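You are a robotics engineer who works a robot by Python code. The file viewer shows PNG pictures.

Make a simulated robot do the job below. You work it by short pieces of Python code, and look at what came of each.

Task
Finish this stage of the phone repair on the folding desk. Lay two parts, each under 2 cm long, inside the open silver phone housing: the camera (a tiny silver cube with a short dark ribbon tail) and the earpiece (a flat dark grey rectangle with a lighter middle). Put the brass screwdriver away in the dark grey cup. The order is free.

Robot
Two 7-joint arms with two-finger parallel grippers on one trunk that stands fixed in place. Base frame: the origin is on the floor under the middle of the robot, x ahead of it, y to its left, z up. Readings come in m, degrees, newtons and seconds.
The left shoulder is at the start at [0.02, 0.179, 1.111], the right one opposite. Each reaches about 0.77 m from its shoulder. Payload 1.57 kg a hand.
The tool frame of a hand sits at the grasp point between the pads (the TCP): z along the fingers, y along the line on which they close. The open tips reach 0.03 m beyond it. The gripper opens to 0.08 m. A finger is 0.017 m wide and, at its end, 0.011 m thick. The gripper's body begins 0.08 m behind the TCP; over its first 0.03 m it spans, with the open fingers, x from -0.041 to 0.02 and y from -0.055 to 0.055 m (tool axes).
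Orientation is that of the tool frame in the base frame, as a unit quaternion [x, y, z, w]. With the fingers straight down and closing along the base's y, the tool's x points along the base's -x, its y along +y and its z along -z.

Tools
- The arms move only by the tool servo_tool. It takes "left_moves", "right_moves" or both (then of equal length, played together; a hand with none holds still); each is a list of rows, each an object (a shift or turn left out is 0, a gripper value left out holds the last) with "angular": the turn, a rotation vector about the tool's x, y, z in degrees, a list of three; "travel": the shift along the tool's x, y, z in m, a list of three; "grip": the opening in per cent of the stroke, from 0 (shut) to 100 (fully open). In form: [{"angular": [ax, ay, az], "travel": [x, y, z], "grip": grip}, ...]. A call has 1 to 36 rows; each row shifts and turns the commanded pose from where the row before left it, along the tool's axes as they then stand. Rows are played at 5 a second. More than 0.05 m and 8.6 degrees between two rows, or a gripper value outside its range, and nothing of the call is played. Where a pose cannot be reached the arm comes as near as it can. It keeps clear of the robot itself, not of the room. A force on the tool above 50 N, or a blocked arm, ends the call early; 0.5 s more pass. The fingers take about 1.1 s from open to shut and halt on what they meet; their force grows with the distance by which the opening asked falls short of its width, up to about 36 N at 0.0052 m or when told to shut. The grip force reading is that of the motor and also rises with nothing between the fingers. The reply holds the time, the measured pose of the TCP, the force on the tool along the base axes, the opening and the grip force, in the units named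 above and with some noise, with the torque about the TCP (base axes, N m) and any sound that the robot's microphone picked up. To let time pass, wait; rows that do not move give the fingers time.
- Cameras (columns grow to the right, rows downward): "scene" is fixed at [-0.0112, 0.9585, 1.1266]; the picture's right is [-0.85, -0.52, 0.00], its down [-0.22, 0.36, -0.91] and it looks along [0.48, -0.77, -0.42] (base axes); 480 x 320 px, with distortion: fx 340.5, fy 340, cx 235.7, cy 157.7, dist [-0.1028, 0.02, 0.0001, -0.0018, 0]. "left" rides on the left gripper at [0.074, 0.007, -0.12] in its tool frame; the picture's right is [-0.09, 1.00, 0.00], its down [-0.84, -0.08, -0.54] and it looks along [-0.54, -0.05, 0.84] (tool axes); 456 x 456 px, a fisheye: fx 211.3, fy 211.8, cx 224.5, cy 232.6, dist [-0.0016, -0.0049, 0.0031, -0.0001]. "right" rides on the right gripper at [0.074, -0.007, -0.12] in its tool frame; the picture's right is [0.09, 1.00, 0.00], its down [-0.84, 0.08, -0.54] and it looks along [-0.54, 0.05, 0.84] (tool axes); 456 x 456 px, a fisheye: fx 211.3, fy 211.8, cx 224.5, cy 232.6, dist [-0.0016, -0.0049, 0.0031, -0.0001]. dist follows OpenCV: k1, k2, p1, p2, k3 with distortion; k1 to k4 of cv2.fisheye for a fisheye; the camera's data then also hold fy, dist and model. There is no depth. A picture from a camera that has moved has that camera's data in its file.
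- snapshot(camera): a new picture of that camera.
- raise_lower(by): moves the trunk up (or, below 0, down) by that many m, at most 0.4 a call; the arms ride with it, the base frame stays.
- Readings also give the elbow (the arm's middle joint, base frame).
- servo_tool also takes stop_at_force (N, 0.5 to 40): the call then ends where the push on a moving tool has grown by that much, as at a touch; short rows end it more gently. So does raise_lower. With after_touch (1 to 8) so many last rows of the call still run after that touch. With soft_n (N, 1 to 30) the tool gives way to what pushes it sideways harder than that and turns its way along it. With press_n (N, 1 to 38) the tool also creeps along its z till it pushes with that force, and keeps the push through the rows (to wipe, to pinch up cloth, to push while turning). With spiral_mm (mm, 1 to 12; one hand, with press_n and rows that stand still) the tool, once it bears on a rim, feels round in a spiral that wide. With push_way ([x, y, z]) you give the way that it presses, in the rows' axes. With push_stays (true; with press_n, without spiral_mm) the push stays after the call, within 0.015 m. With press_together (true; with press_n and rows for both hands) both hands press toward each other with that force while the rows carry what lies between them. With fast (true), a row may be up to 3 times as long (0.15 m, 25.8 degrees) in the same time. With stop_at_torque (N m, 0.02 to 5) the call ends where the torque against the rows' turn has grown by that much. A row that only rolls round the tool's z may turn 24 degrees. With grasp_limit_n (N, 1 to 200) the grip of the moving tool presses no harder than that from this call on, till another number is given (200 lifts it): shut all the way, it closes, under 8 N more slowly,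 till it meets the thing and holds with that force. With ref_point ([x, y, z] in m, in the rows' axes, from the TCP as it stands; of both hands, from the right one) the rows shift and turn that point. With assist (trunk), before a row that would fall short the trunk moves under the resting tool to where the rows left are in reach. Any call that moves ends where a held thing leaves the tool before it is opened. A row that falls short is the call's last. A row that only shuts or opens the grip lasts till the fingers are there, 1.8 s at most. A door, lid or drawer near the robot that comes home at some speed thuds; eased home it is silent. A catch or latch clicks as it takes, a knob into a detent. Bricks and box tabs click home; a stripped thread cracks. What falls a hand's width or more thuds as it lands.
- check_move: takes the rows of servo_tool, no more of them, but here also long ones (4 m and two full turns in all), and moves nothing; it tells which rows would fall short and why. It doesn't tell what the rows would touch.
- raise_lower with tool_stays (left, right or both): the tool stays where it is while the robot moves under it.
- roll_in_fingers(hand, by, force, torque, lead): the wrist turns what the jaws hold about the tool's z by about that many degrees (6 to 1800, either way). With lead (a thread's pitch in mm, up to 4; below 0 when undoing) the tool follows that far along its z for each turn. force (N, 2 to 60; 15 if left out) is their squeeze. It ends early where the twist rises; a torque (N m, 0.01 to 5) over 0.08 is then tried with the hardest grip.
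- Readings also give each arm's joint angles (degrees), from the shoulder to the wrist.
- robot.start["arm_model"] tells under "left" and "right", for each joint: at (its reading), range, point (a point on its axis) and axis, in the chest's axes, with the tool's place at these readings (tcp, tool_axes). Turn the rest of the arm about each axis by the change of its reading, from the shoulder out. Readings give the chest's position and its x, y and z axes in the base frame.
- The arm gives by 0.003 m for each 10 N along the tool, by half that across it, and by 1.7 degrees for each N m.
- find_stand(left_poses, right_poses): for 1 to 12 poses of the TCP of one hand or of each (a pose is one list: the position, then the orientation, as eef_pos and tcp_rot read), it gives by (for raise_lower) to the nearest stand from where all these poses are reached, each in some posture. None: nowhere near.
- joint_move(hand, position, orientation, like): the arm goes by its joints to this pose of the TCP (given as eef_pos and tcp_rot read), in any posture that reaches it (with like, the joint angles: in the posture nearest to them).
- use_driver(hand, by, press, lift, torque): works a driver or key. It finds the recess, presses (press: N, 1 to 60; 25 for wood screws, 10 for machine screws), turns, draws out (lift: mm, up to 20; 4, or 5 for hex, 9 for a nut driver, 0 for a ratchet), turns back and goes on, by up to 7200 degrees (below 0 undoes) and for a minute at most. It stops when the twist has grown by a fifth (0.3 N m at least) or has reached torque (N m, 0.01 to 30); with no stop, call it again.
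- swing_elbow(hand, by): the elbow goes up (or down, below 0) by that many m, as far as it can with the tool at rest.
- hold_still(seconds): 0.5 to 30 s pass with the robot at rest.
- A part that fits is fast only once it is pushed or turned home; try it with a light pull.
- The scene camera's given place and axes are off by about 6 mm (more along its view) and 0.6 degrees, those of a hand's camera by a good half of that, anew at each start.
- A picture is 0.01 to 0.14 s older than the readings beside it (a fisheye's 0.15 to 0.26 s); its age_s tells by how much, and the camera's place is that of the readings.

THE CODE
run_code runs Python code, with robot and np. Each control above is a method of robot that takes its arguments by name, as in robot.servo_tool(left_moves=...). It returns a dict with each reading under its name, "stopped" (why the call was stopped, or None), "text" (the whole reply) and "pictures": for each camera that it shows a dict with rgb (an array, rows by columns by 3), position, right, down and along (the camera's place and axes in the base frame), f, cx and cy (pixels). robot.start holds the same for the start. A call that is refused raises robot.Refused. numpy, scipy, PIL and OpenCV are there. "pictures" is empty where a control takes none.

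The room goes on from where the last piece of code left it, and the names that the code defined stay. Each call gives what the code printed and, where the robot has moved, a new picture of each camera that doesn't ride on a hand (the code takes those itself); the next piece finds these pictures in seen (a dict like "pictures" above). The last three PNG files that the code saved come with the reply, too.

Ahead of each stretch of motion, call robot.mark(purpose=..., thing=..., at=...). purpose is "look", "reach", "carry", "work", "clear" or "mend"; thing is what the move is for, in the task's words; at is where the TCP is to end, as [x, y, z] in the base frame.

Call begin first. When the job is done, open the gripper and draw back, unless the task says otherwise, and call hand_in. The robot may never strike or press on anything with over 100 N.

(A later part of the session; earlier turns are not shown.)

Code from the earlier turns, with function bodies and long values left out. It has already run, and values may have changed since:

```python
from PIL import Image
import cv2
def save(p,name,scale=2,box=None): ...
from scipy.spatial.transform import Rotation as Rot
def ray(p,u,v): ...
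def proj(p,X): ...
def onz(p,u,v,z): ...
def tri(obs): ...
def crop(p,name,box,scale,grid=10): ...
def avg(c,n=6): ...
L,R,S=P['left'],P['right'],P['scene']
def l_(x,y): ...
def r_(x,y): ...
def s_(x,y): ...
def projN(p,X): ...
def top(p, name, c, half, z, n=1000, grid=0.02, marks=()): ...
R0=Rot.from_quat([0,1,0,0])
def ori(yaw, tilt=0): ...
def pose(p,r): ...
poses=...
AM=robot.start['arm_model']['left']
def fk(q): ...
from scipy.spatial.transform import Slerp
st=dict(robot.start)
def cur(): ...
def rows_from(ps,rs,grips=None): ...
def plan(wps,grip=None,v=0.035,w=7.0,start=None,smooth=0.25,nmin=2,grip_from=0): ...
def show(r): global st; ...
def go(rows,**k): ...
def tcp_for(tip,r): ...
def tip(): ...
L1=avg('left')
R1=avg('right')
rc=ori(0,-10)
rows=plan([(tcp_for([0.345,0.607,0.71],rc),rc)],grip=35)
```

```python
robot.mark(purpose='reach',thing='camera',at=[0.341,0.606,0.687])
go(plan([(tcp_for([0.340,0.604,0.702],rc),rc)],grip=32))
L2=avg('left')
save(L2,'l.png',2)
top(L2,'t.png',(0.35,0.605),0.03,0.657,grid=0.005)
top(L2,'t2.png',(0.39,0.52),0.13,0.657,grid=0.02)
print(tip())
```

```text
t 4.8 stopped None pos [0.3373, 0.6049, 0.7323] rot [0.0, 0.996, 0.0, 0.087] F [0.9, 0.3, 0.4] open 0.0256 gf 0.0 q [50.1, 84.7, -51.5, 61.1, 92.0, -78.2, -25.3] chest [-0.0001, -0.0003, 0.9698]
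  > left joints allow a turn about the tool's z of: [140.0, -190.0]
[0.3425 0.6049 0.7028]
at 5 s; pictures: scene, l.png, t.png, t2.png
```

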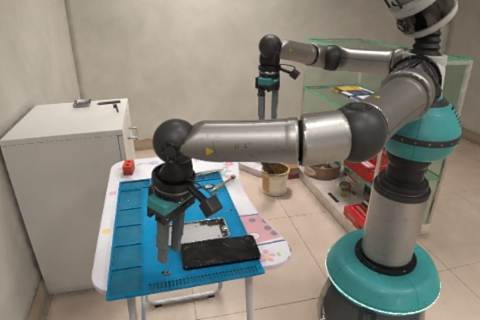

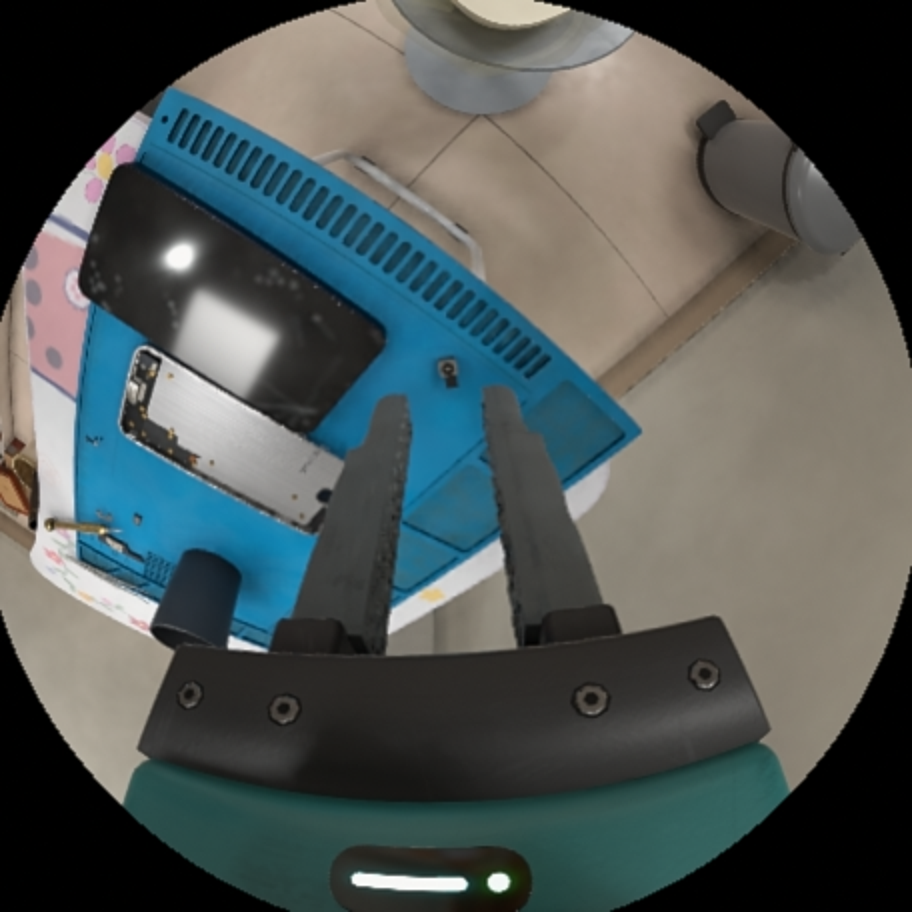

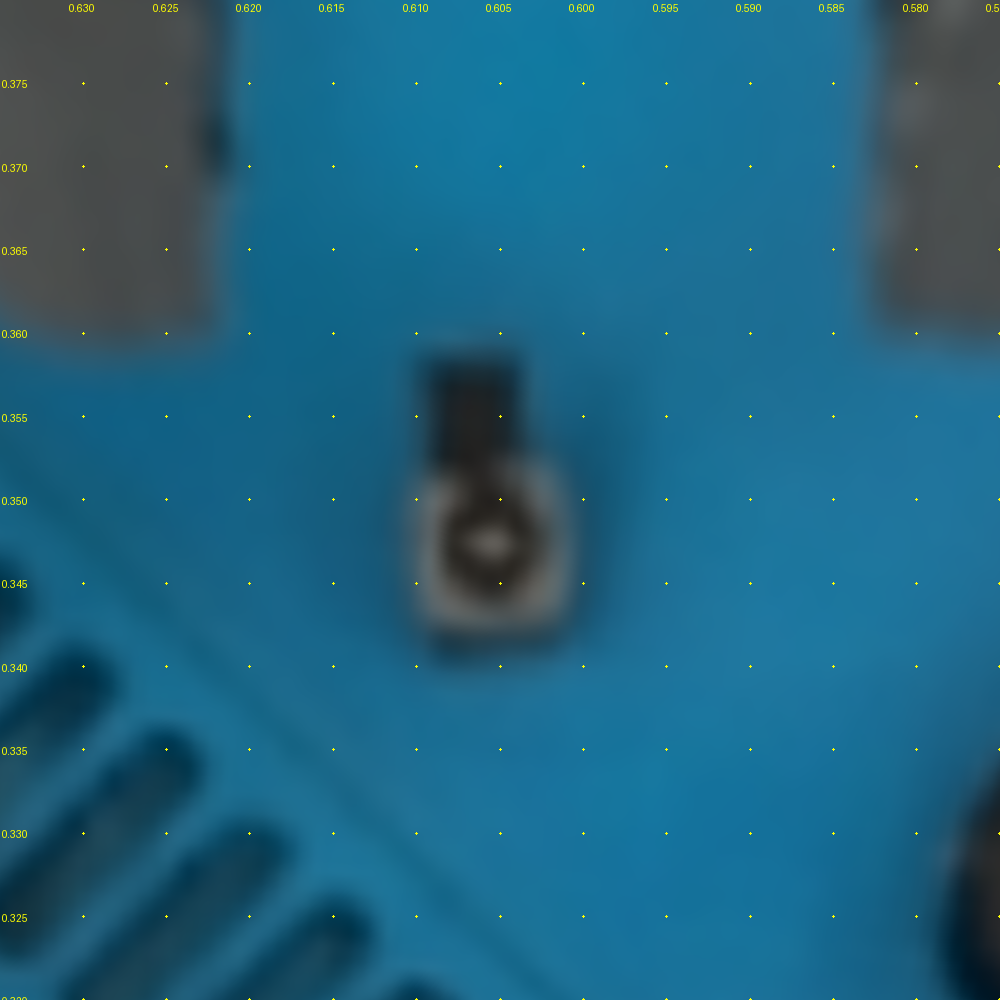

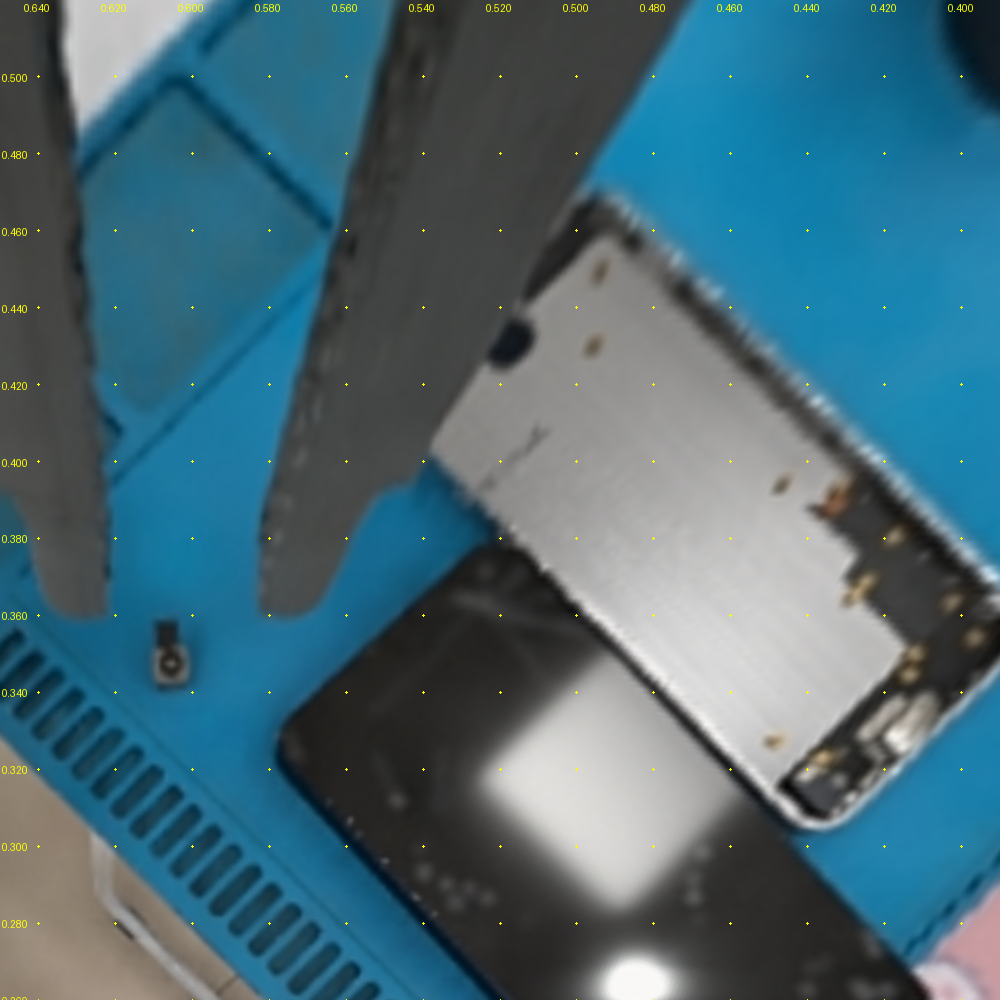

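```python
from PIL import ImageDraw
def overlay(p,name,box,scale,pts,grid=10):
    crop(p,name,box,scale,grid)
    im=Image.open(name);dr=ImageDraw.Draw(im)
    for X in pts:
        u,v=proj(p,X);x=(u-box[0]+.5)*scale;y=(v-box[1]+.5)*scale
        dr.ellipse([x-2,y-2,x+2,y+2],fill=(255,0,0))
    im.save(name)
def fpts(p,r,op):
    return [p+r.apply([x,s*(op/2+t),z]) for x in(-0.0085,0,0.0085) for s in(-1,1) for t in (0,) for z in(0.03,0.02,0.01,0,-0.02,-0.04)]
p2,r2=cur()
overlay(L2,'a.png',(170,165,290,275),9,fpts(p2,r2,0.0256))
p0=np.array(robot.start['left_eef_pos']);r0=Rot.from_quat(robot.start['left_tcp_rot'])
overlay(L,'b.png',(130,165,330,285),6,fpts(p0,r0,0.08))
print(r2.inv().apply(L2['position']-p2),r0.inv().apply(L['position']-p0))
for k in ['right','down','along']: print(r2.inv().apply(L2[k]),r0.inv().apply(L[k]))
```

```text
[ 0.0738  0.0086 -0.1226] [ 0.0743  0.0075 -0.124 ]
[-0.0908  0.9958  0.0028] [-0.0952  0.9955  0.0008]
[-0.8368 -0.0748 -0.5424] [-0.8366 -0.0796 -0.5419]
[-0.5399 -0.0516  0.8401] [-0.5394 -0.0522  0.8404]
at 5 s; pictures: a.png, b.png
```

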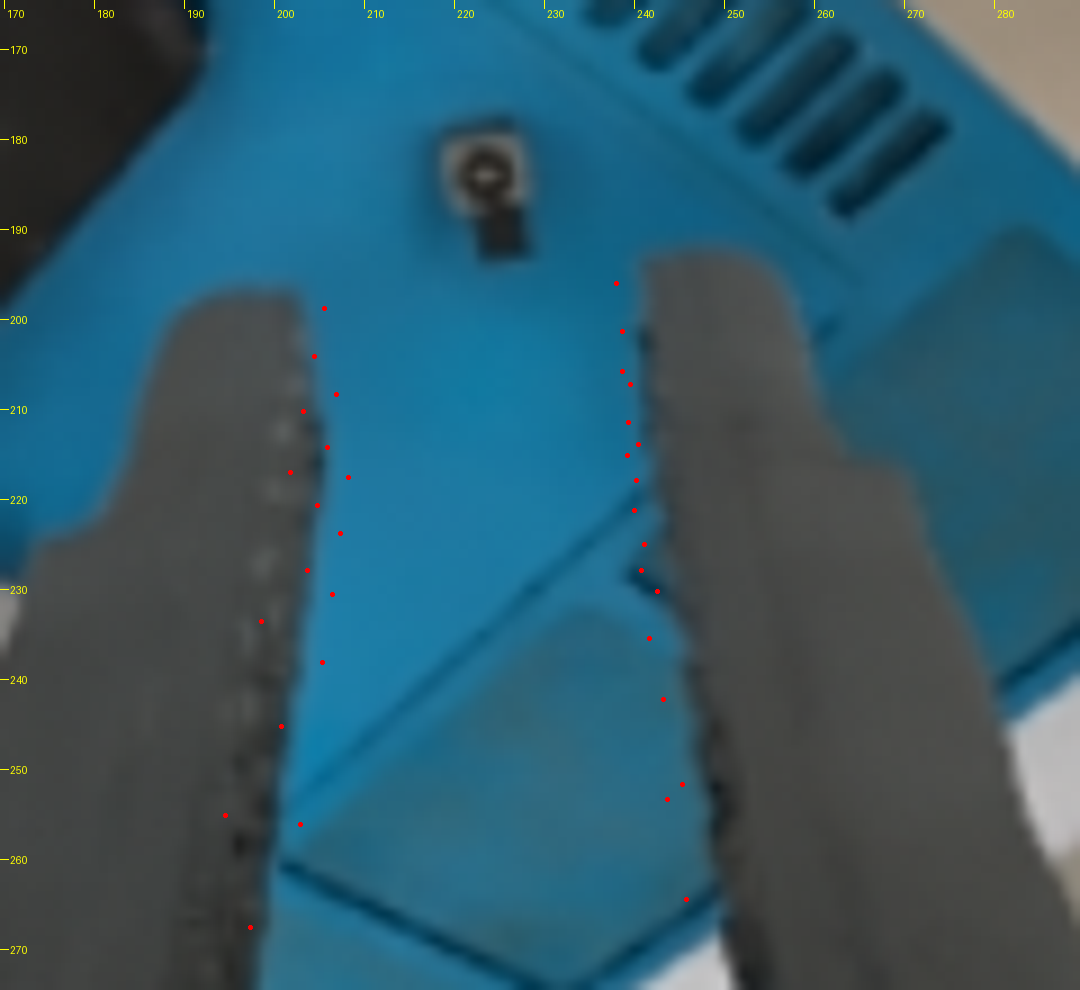

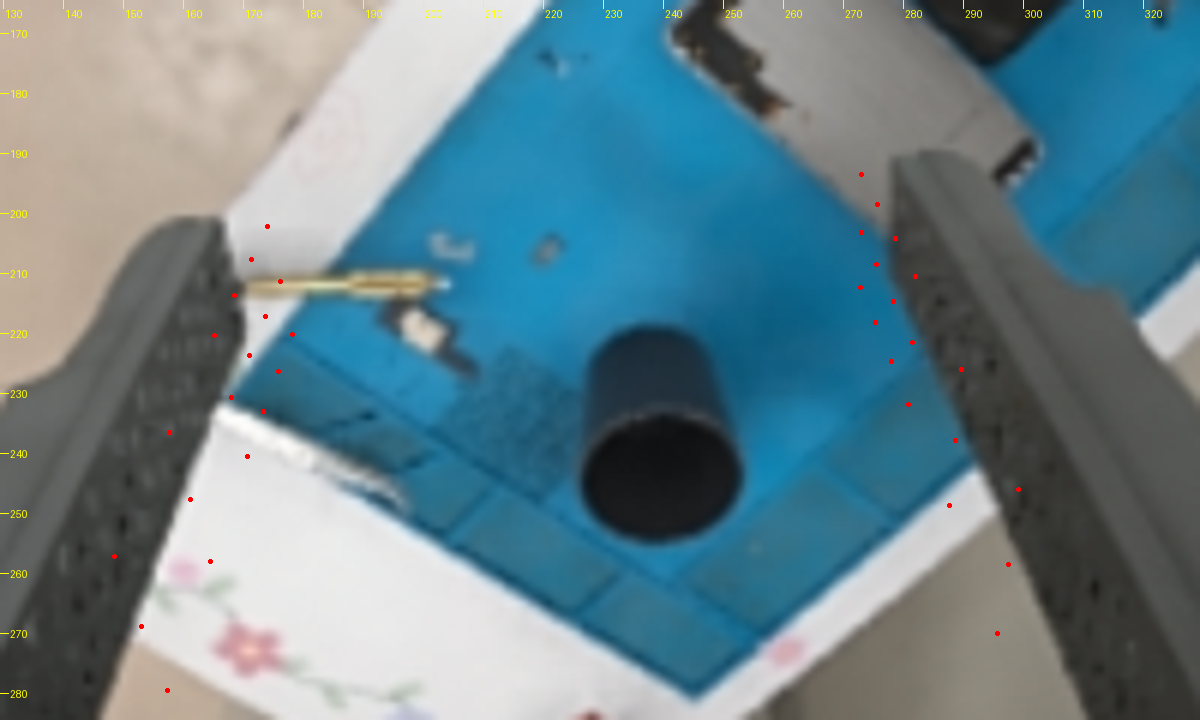

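```python
pr=np.array(robot.start['right_eef_pos']);rr=Rot.from_quat(robot.start['right_tcp_rot'])
overlay(L,'a.png',(0,260,100,360),9,fpts(pr,rr,0.08))
overlay(S,'b.png',(225,0,305,100),9,fpts(p0,r0,0.08)+fpts(pr,rr,0.08))
S2=avg('scene');R2=avg('right')
overlay(S2,'c.png',(130,190,220,290),9,fpts(p2,r2,0.0256)+[np.array([0.346,0.6055,0.66])])
```

```text
at 5 s; pictures: a.png, b.png, c.png
```

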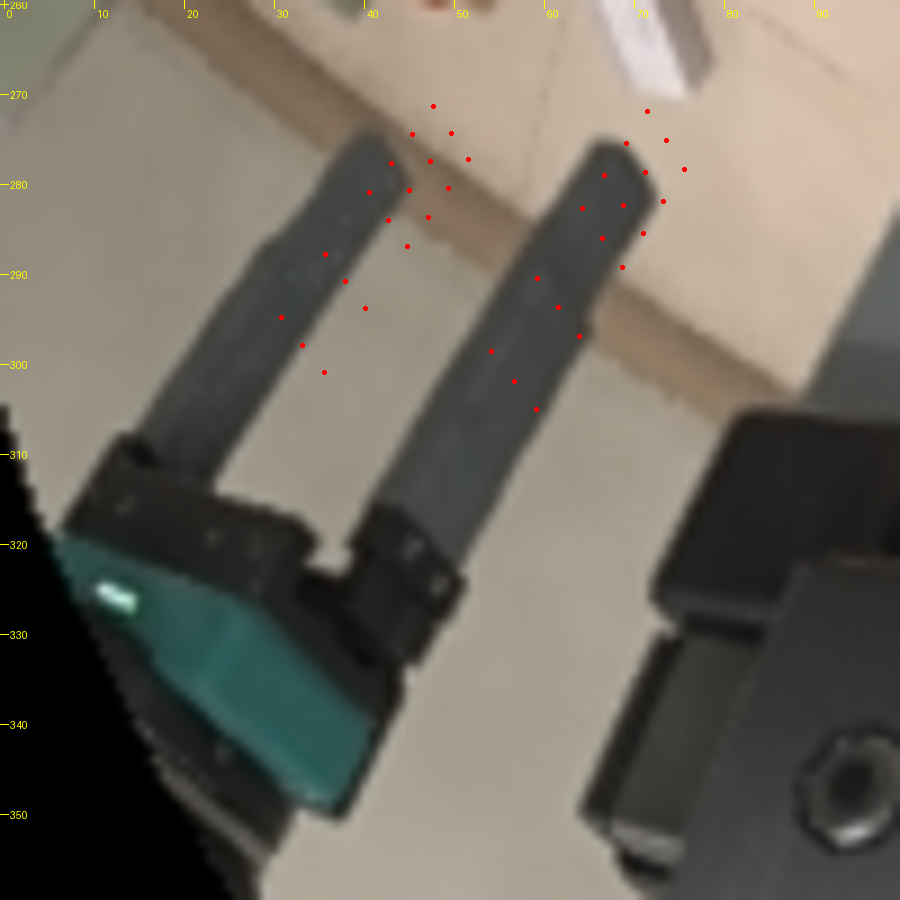

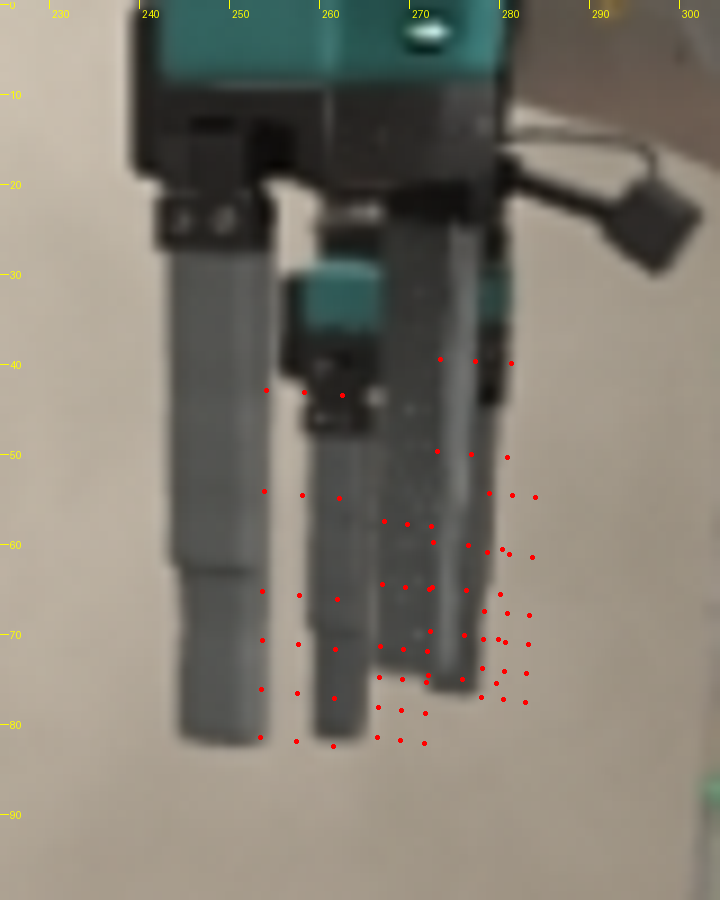

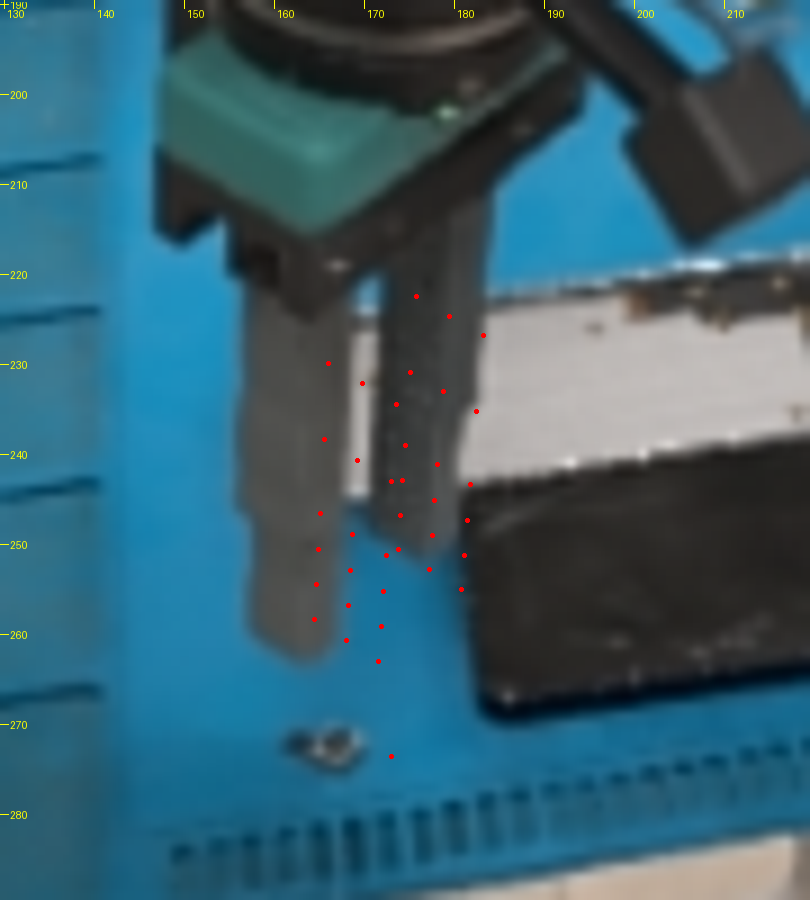

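```python
def patch(p,c,half,z,n=60):
    t=(np.arange(n)+.5)/n*2*half-half
    X=np.zeros((n,n,3)); X[...,0]=c[0]+t[:,None]; X[...,1]=c[1]+t[None,:]; X[...,2]=z
    u,v=projN(p,X)
    return cv2.remap(np.asarray(p['rgb']).astype(np.float32),u.astype(np.float32),v.astype(np.float32),cv2.INTER_CUBIC)
def match(pa,pb,c,half=0.012,z=0.657,srch=0.01,res=0.0002):
    n=int(round(2*half/res));m=int(round(2*(half+srch)/res))
    a=cv2.GaussianBlur(patch(pa,c,half,z,n),(0,0),3);b=cv2.GaussianBlur(patch(pb,c,half+srch,z,m),(0,0),3)
    s=cv2.matchTemplate(b,a,cv2.TM_CCOEFF_NORMED);i,j=np.unravel_index(s.argmax(),s.shape)
    cb=np.array([c[0]+i*res-srch,c[1]+j*res-srch,z])
    return (pa,*proj(pa,[c[0],c[1],z])),(pb,*proj(pb,cb)),s.max()
for nm,c in dict(cam=(0.35,0.606),ear=(0.445,0.338),brk=(0.44,0.299),dot=(0.294,0.354),wh=(0.259,0.407),fl=(0.204,0.455),corner=(0.188,0.503),sx=(0.361,0.35),pcb=(0.372,0.428)).items():
    a,b,s=match(L1,L2,c,srch=0.014);_,b0,s0=match(L1,L,c)
    print(nm,round(s,2),*tri([a,b]),'| 3 views',*tri([a,b,b0]))
```

```text
cam 0.84 [0.3496 0.6046 0.6593] [0.0004, 0.0004] | 3 views [0.3497 0.6041 0.6583] [0.0009, 0.0009, 0.0015]
ear 0.84 [0.4416 0.3384 0.6617] [0.0002, 0.0002] | 3 views [0.4425 0.3368 0.6606] [0.0015, 0.0001, 0.0015]
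brk 0.82 [0.4354 0.3003 0.6637] [0.0002, 0.0002] | 3 views [0.4362 0.2988 0.6627] [0.0014, 0.0001, 0.0013]
dot 1.0 [0.2934 0.354  0.6576] [0.0005, 0.0005] | 3 views [0.2935 0.3526 0.6566] [0.0015, 0.0004, 0.0014]
wh 0.67 [0.2515 0.4069 0.6628] [0.0067, 0.0067] | 3 views [0.2536 0.4057 0.662 ] [0.0047, 0.0088, 0.0043]
fl 0.61 [0.2042 0.4551 0.6565] [0.0001, 0.0001] | 3 views [0.2037 0.454  0.6555] [0.0013, 0.0004, 0.0015]
corner 0.57 [0.189  0.5045 0.652 ] [0.0014, 0.0014] | 3 views [0.1882 0.5037 0.6507] [0.0017, 0.0018, 0.0017]
sx 0.83 [0.3589 0.3502 0.6613] [0.0002, 0.0002] | 3 views [0.3596 0.3488 0.6603] [0.0013, 0.0003, 0.0013]
pcb 0.86 [0.37   0.4273 0.6606] [0.0003, 0.0003] | 3 views [0.3704 0.4262 0.6596] [0.0014, 0.0001, 0.0014]
at 5 s; pictures: none, as the robot has not moved
```

```python
rc=ori(2,-10)
robot.mark(purpose='reach',thing='camera',at=[0.343,0.6055,0.689])
go(plan([(tcp_for([0.3485,0.6055,0.670],rc),rc)],v=0.018))
print(tip())
L3=avg('left');p3,r3=cur()
top(L3,'t.png',(0.35,0.605),0.03,0.661,grid=0.005)
S3=avg('scene');crop(S3,'c.png',(140,235,200,290),14)
```

```text
t 5.9 stopped None pos [0.3426, 0.6056, 0.6996] rot [-0.018, 0.996, 0.001, 0.088] F [0.9, 0.0, -0.2] open 0.0256 gf 0.0 q [47.2, 82.1, -52.7, 58.4, 92.4, -73.7, -24.3] chest [-0.0001, -0.0003, 0.9698]
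  > left joints allow a turn about the tool's z of: [140.0, -190.0]
[0.3479 0.6058 0.6701]
at 6 s; pictures: scene, t.png, c.png
```

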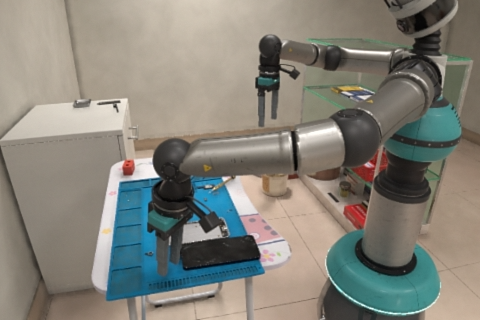

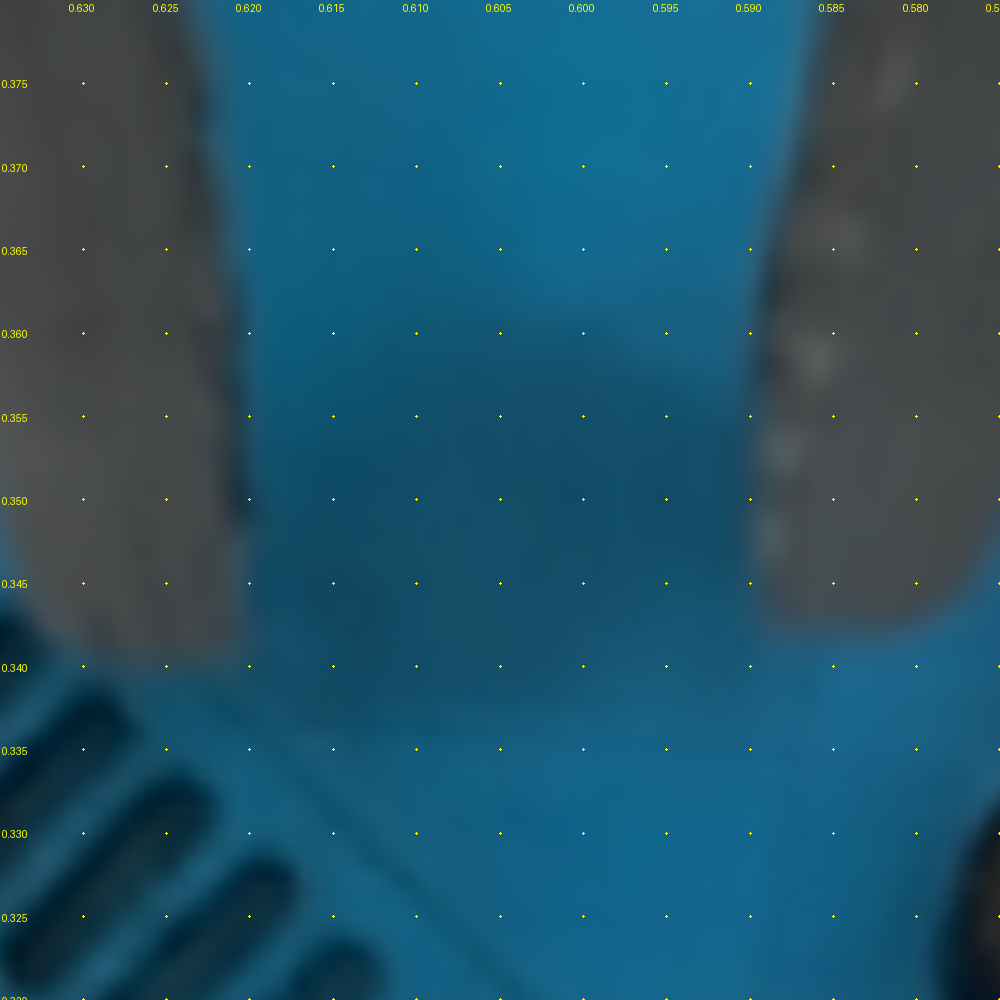

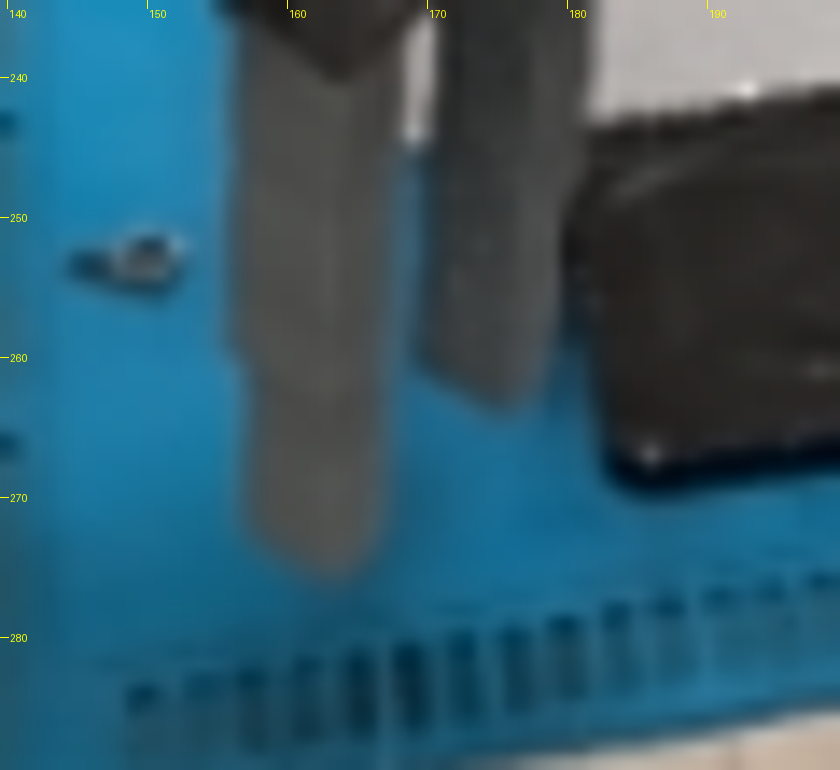

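```python
L3=avg('left');S3=avg('scene')
save(L3,'l.png',2)
print(onz(S3,149.5,253.3,0.66)-onz(S2,166.6,272.2,0.66)+[0.347,0.6053,0.66])
top(L3,'t.png',(0.39,0.57),0.06,0.661,grid=0.01)
crop(S3,'s.png',(90,150,300,310),5)
```

```text
[0.4136 0.583  0.66  ]
at 6 s; pictures: l.png, t.png, s.png
```

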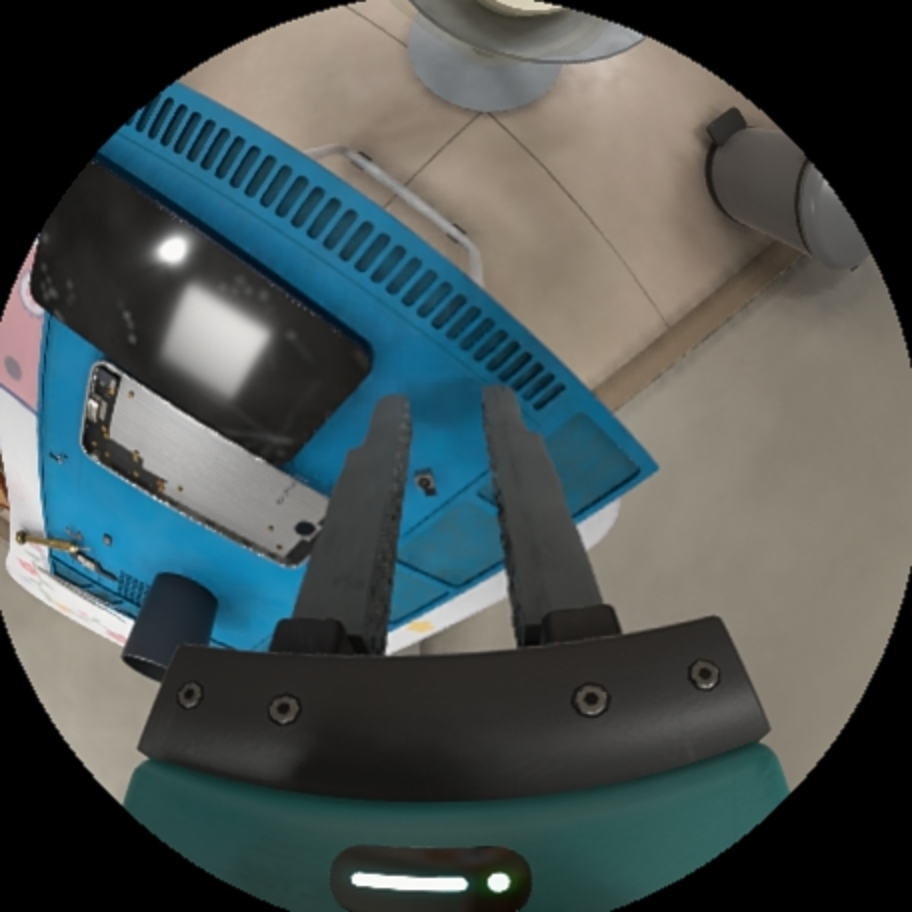

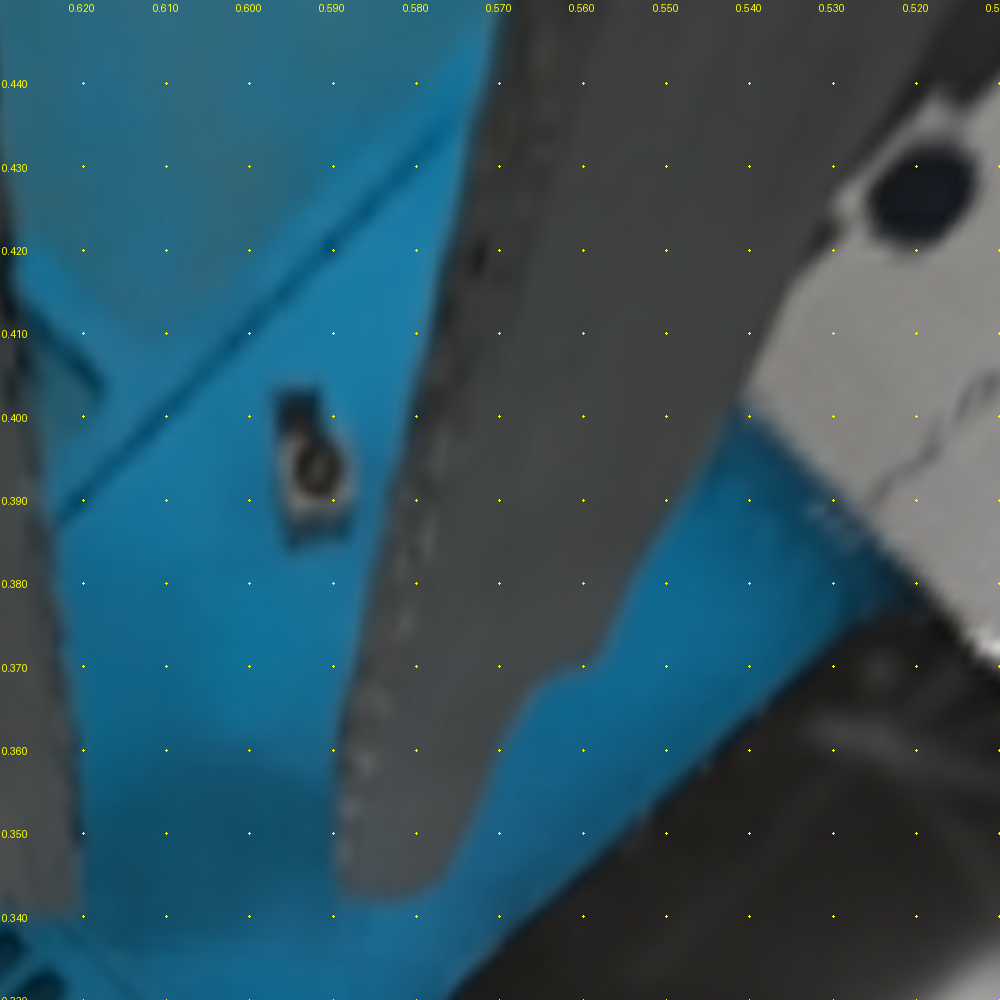

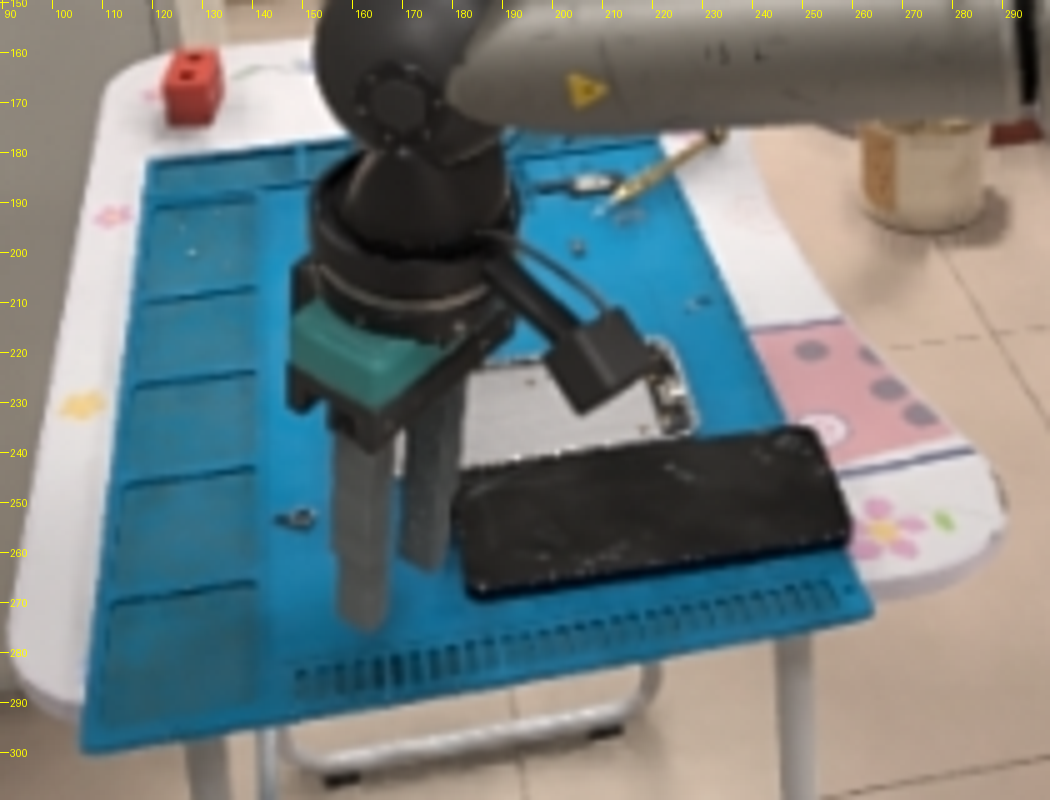

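```python
robot.mark(purpose='look',thing='camera',at=list(map(float,cur()[0])))
show(robot.hold_still(seconds=0.5))
L3=avg('left');S3=avg('scene');p3,r3=cur()
save(L3,'l.png',2)
top(L3,'t.png',(0.40,0.57),0.06,0.661,grid=0.01)
crop(S3,'s.png',(120,220,200,300),12)
```

```text
t 6.5 stopped None pos [0.3427, 0.6055, 0.6995] rot [-0.018, 0.996, 0.0, 0.087] F [-0.4, 0.1, -0.1] open 0.0256 gf 0.0 q [47.2, 82.1, -52.7, 58.4, 92.3, -73.7, -24.3] chest [-0.0001, -0.0003, 0.9698]
at 7 s; pictures: scene, l.png, t.png, s.png
```

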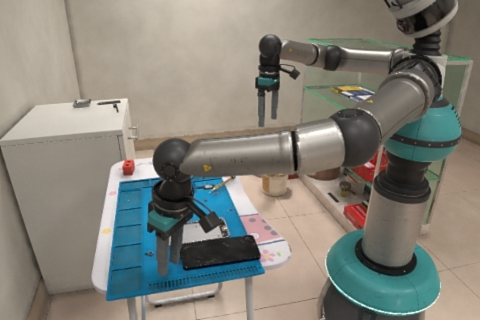

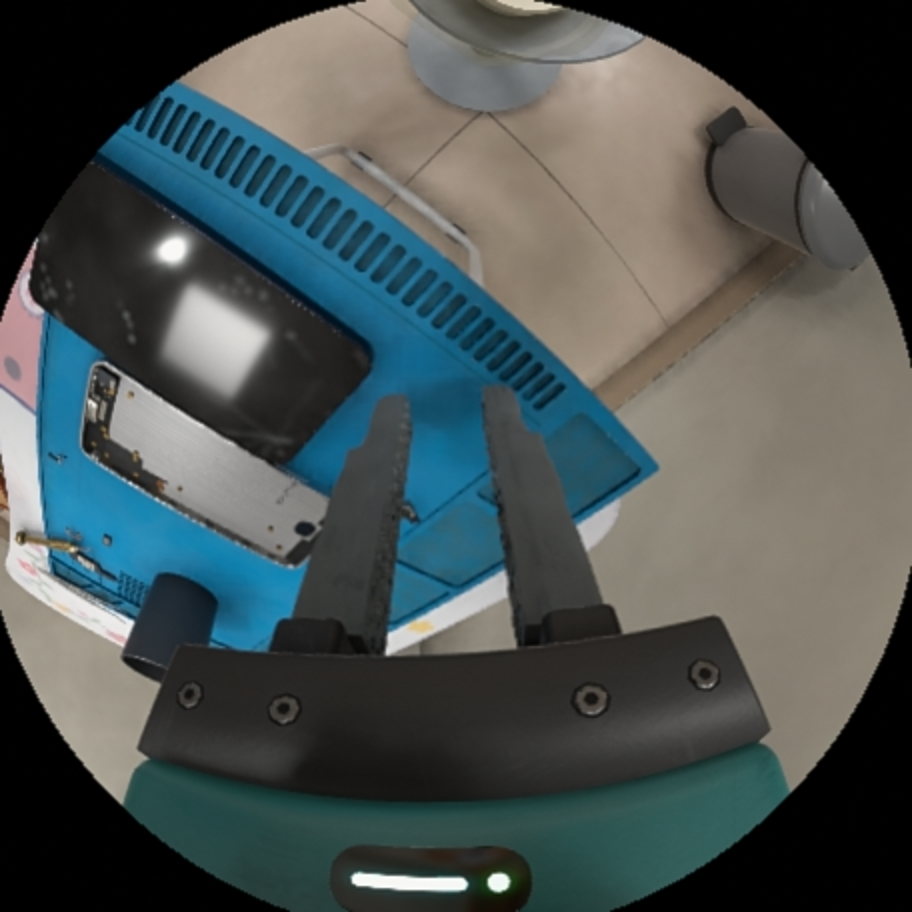

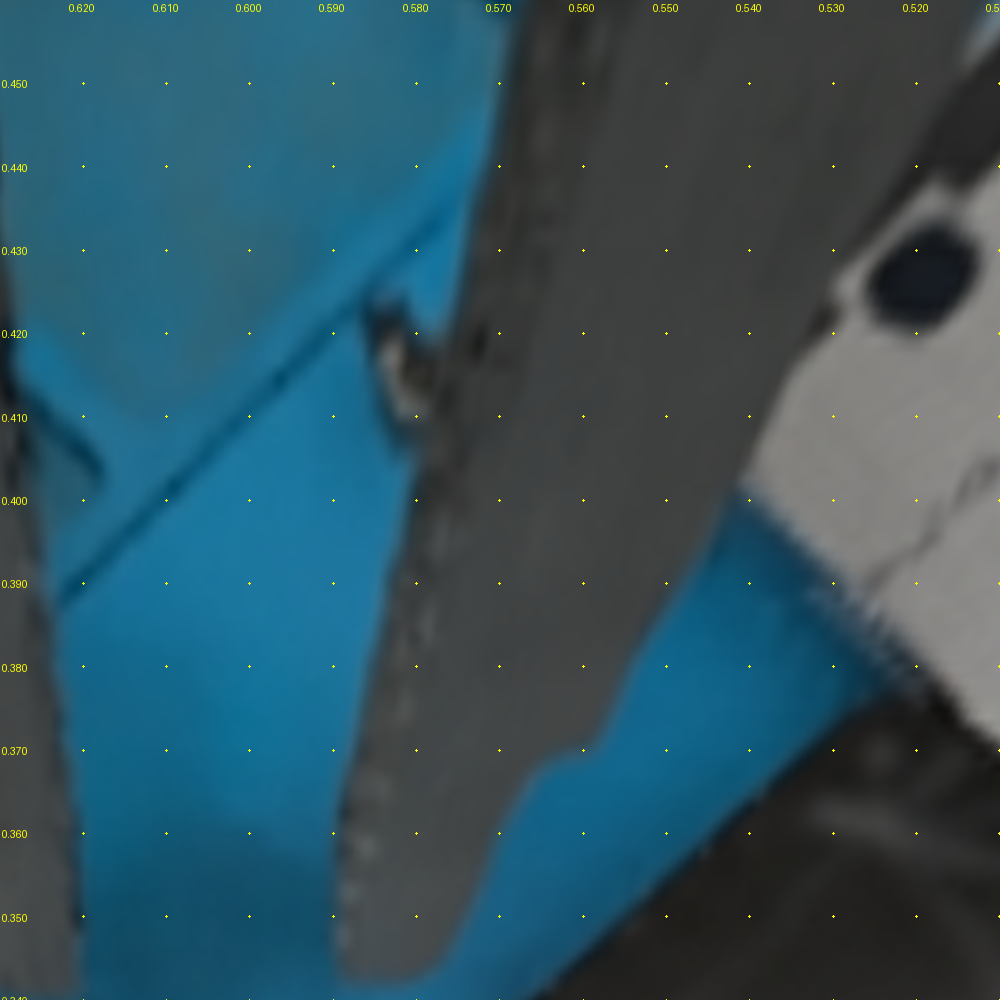

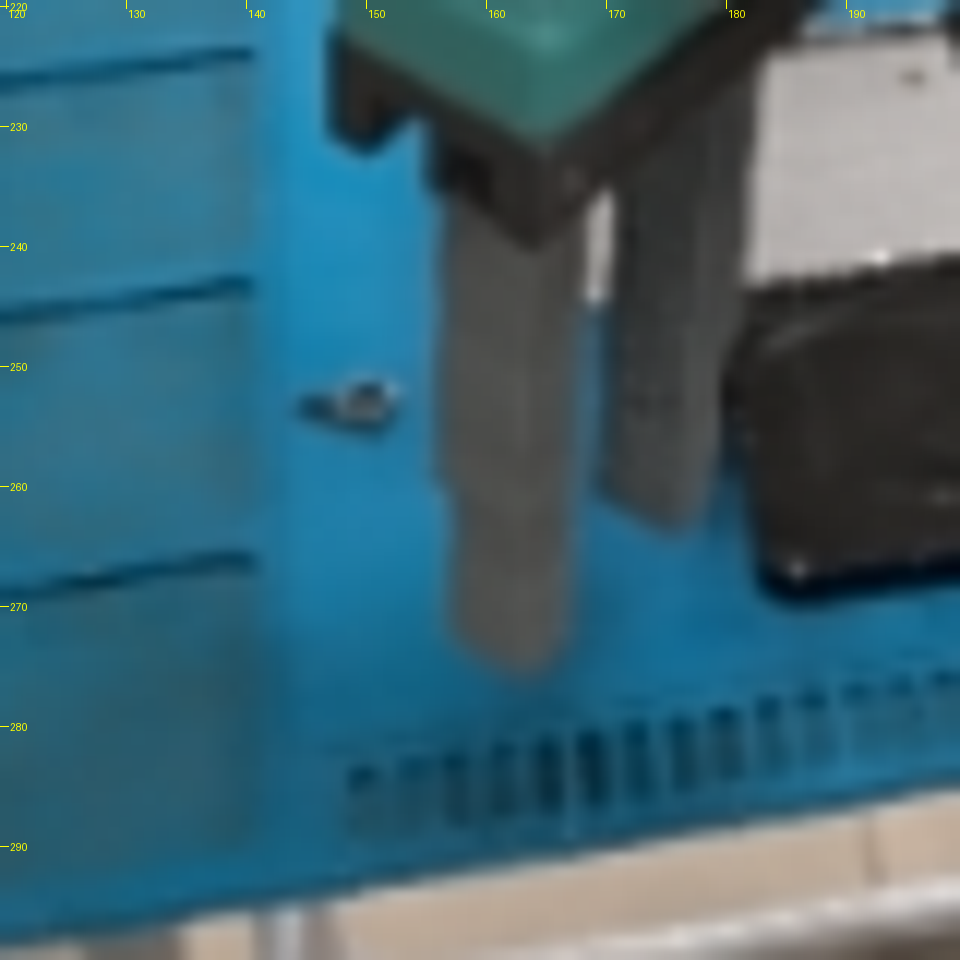

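```python
rc=ori(20,-12)
rows=plan([(tcp_for([0.375,0.596,0.686],ori(10,-11)),ori(10,-11)),(tcp_for([0.413,0.579,0.674],rc),rc)],v=0.022,grip=25)
print(robot.check_move(left_moves=rows+[{'travel':list(map(float,rc.inv().apply([0.003,0,-0.018])))}])['text'])
robot.mark(purpose='mend',thing='camera',at=list(map(float,tcp_for([0.413,0.579,0.674],rc))))
go(rows)
print(tip())
L4=avg('left');p4,r4=cur()
top(L4,'t.png',(0.413,0.579),0.03,0.661,grid=0.005)
S4=avg('scene');crop(S4,'c.png',(120,215,180,275),14)
```

```text
every row is in reach
t 8.0 stopped None pos [0.4079, 0.5767, 0.7031] rot [-0.17, 0.98, 0.02, 0.103] F [-0.7, -0.2, 1.3] open 0.0205 gf 0.1 q [54.9, 72.2, -51.5, 57.0, 78.4, -76.3, 1.2] chest [-0.0002, -0.0003, 0.9698]
  > left joints allow a turn about the tool's z of: [170.0, -170.0]
[0.4138 0.5789 0.6738]
at 8 s; pictures: scene, t.png, c.png
```

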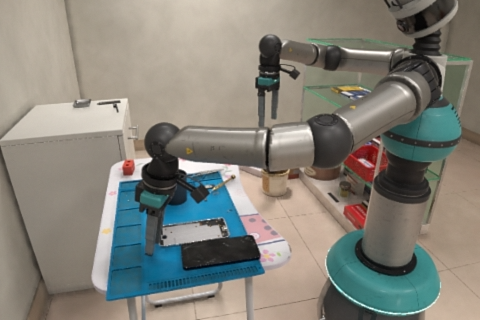

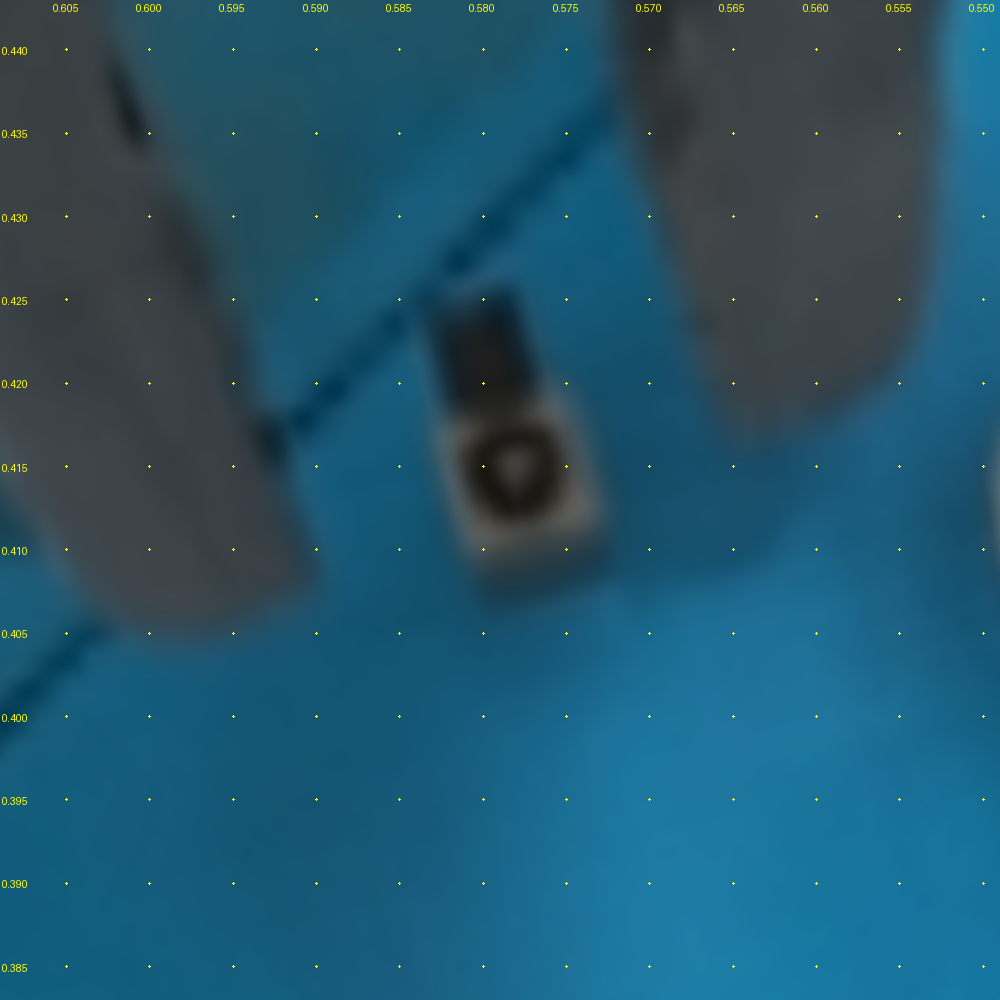

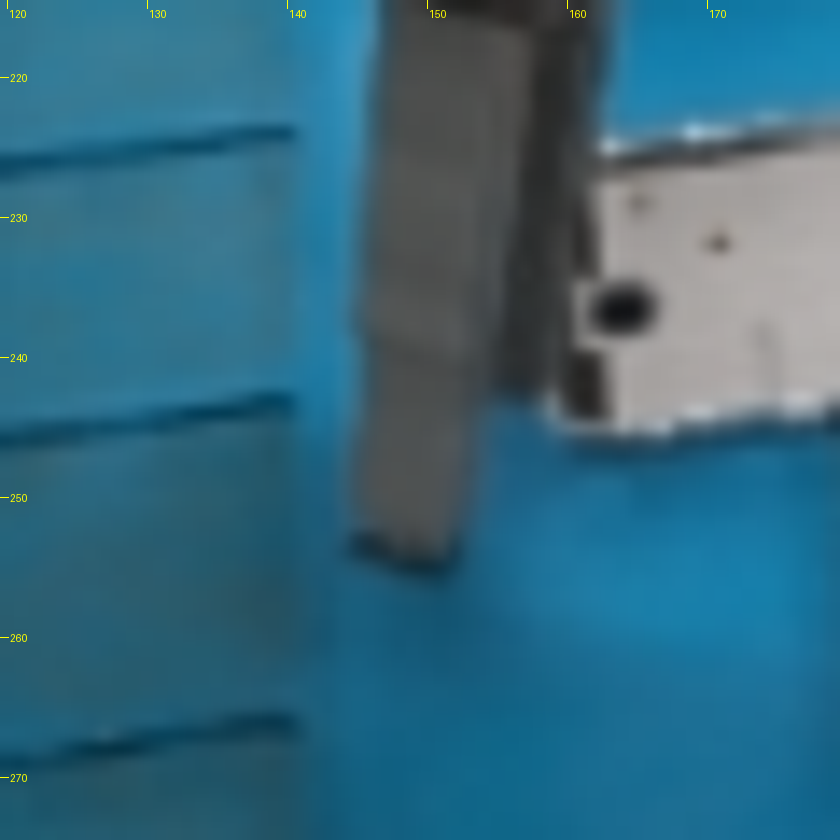

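```python
def wrow(d,r=None,grip=None):
    r=r or cur()[1]
    row={'travel':[float(x) for x in r.inv().apply(d)]}
    if grip is not None: row['grip']=grip
    return row
robot.mark(purpose='reach',thing='camera',at=list(map(float,tcp_for([0.4165,0.5788,0.659],rc))))
d=np.array([0.4165,0.5788,0.666])-tip()
rows=[wrow(d/2)]*2+[wrow([0,0,-0.002])]*7+[wrow([0,0,0.001])]
r=go(rows,stop_at_force=2.5,after_touch=1)
print(tip())
L5=avg('left');p5,r5=cur()
top(L5,'t.png',(0.413,0.579),0.03,0.661,grid=0.005)
S5=avg('scene');crop(S5,'c.png',(120,215,180,275),14)
```

```text
t 10.2 stopped None pos [0.4091, 0.577, 0.6806] rot [-0.169, 0.98, 0.02, 0.103] F [0.3, -0.8, 0.6] open 0.0205 gf 0.3 q [52.9, 70.4, -51.7, 54.5, 78.6, -73.5, 0.1] chest [-0.0001, -0.0003, 0.9698]
  > left joints allow a turn about the tool's z of: [170.0, -170.0]
[0.415  0.5792 0.6513]
at 10 s; pictures: scene, t.png, c.png
```

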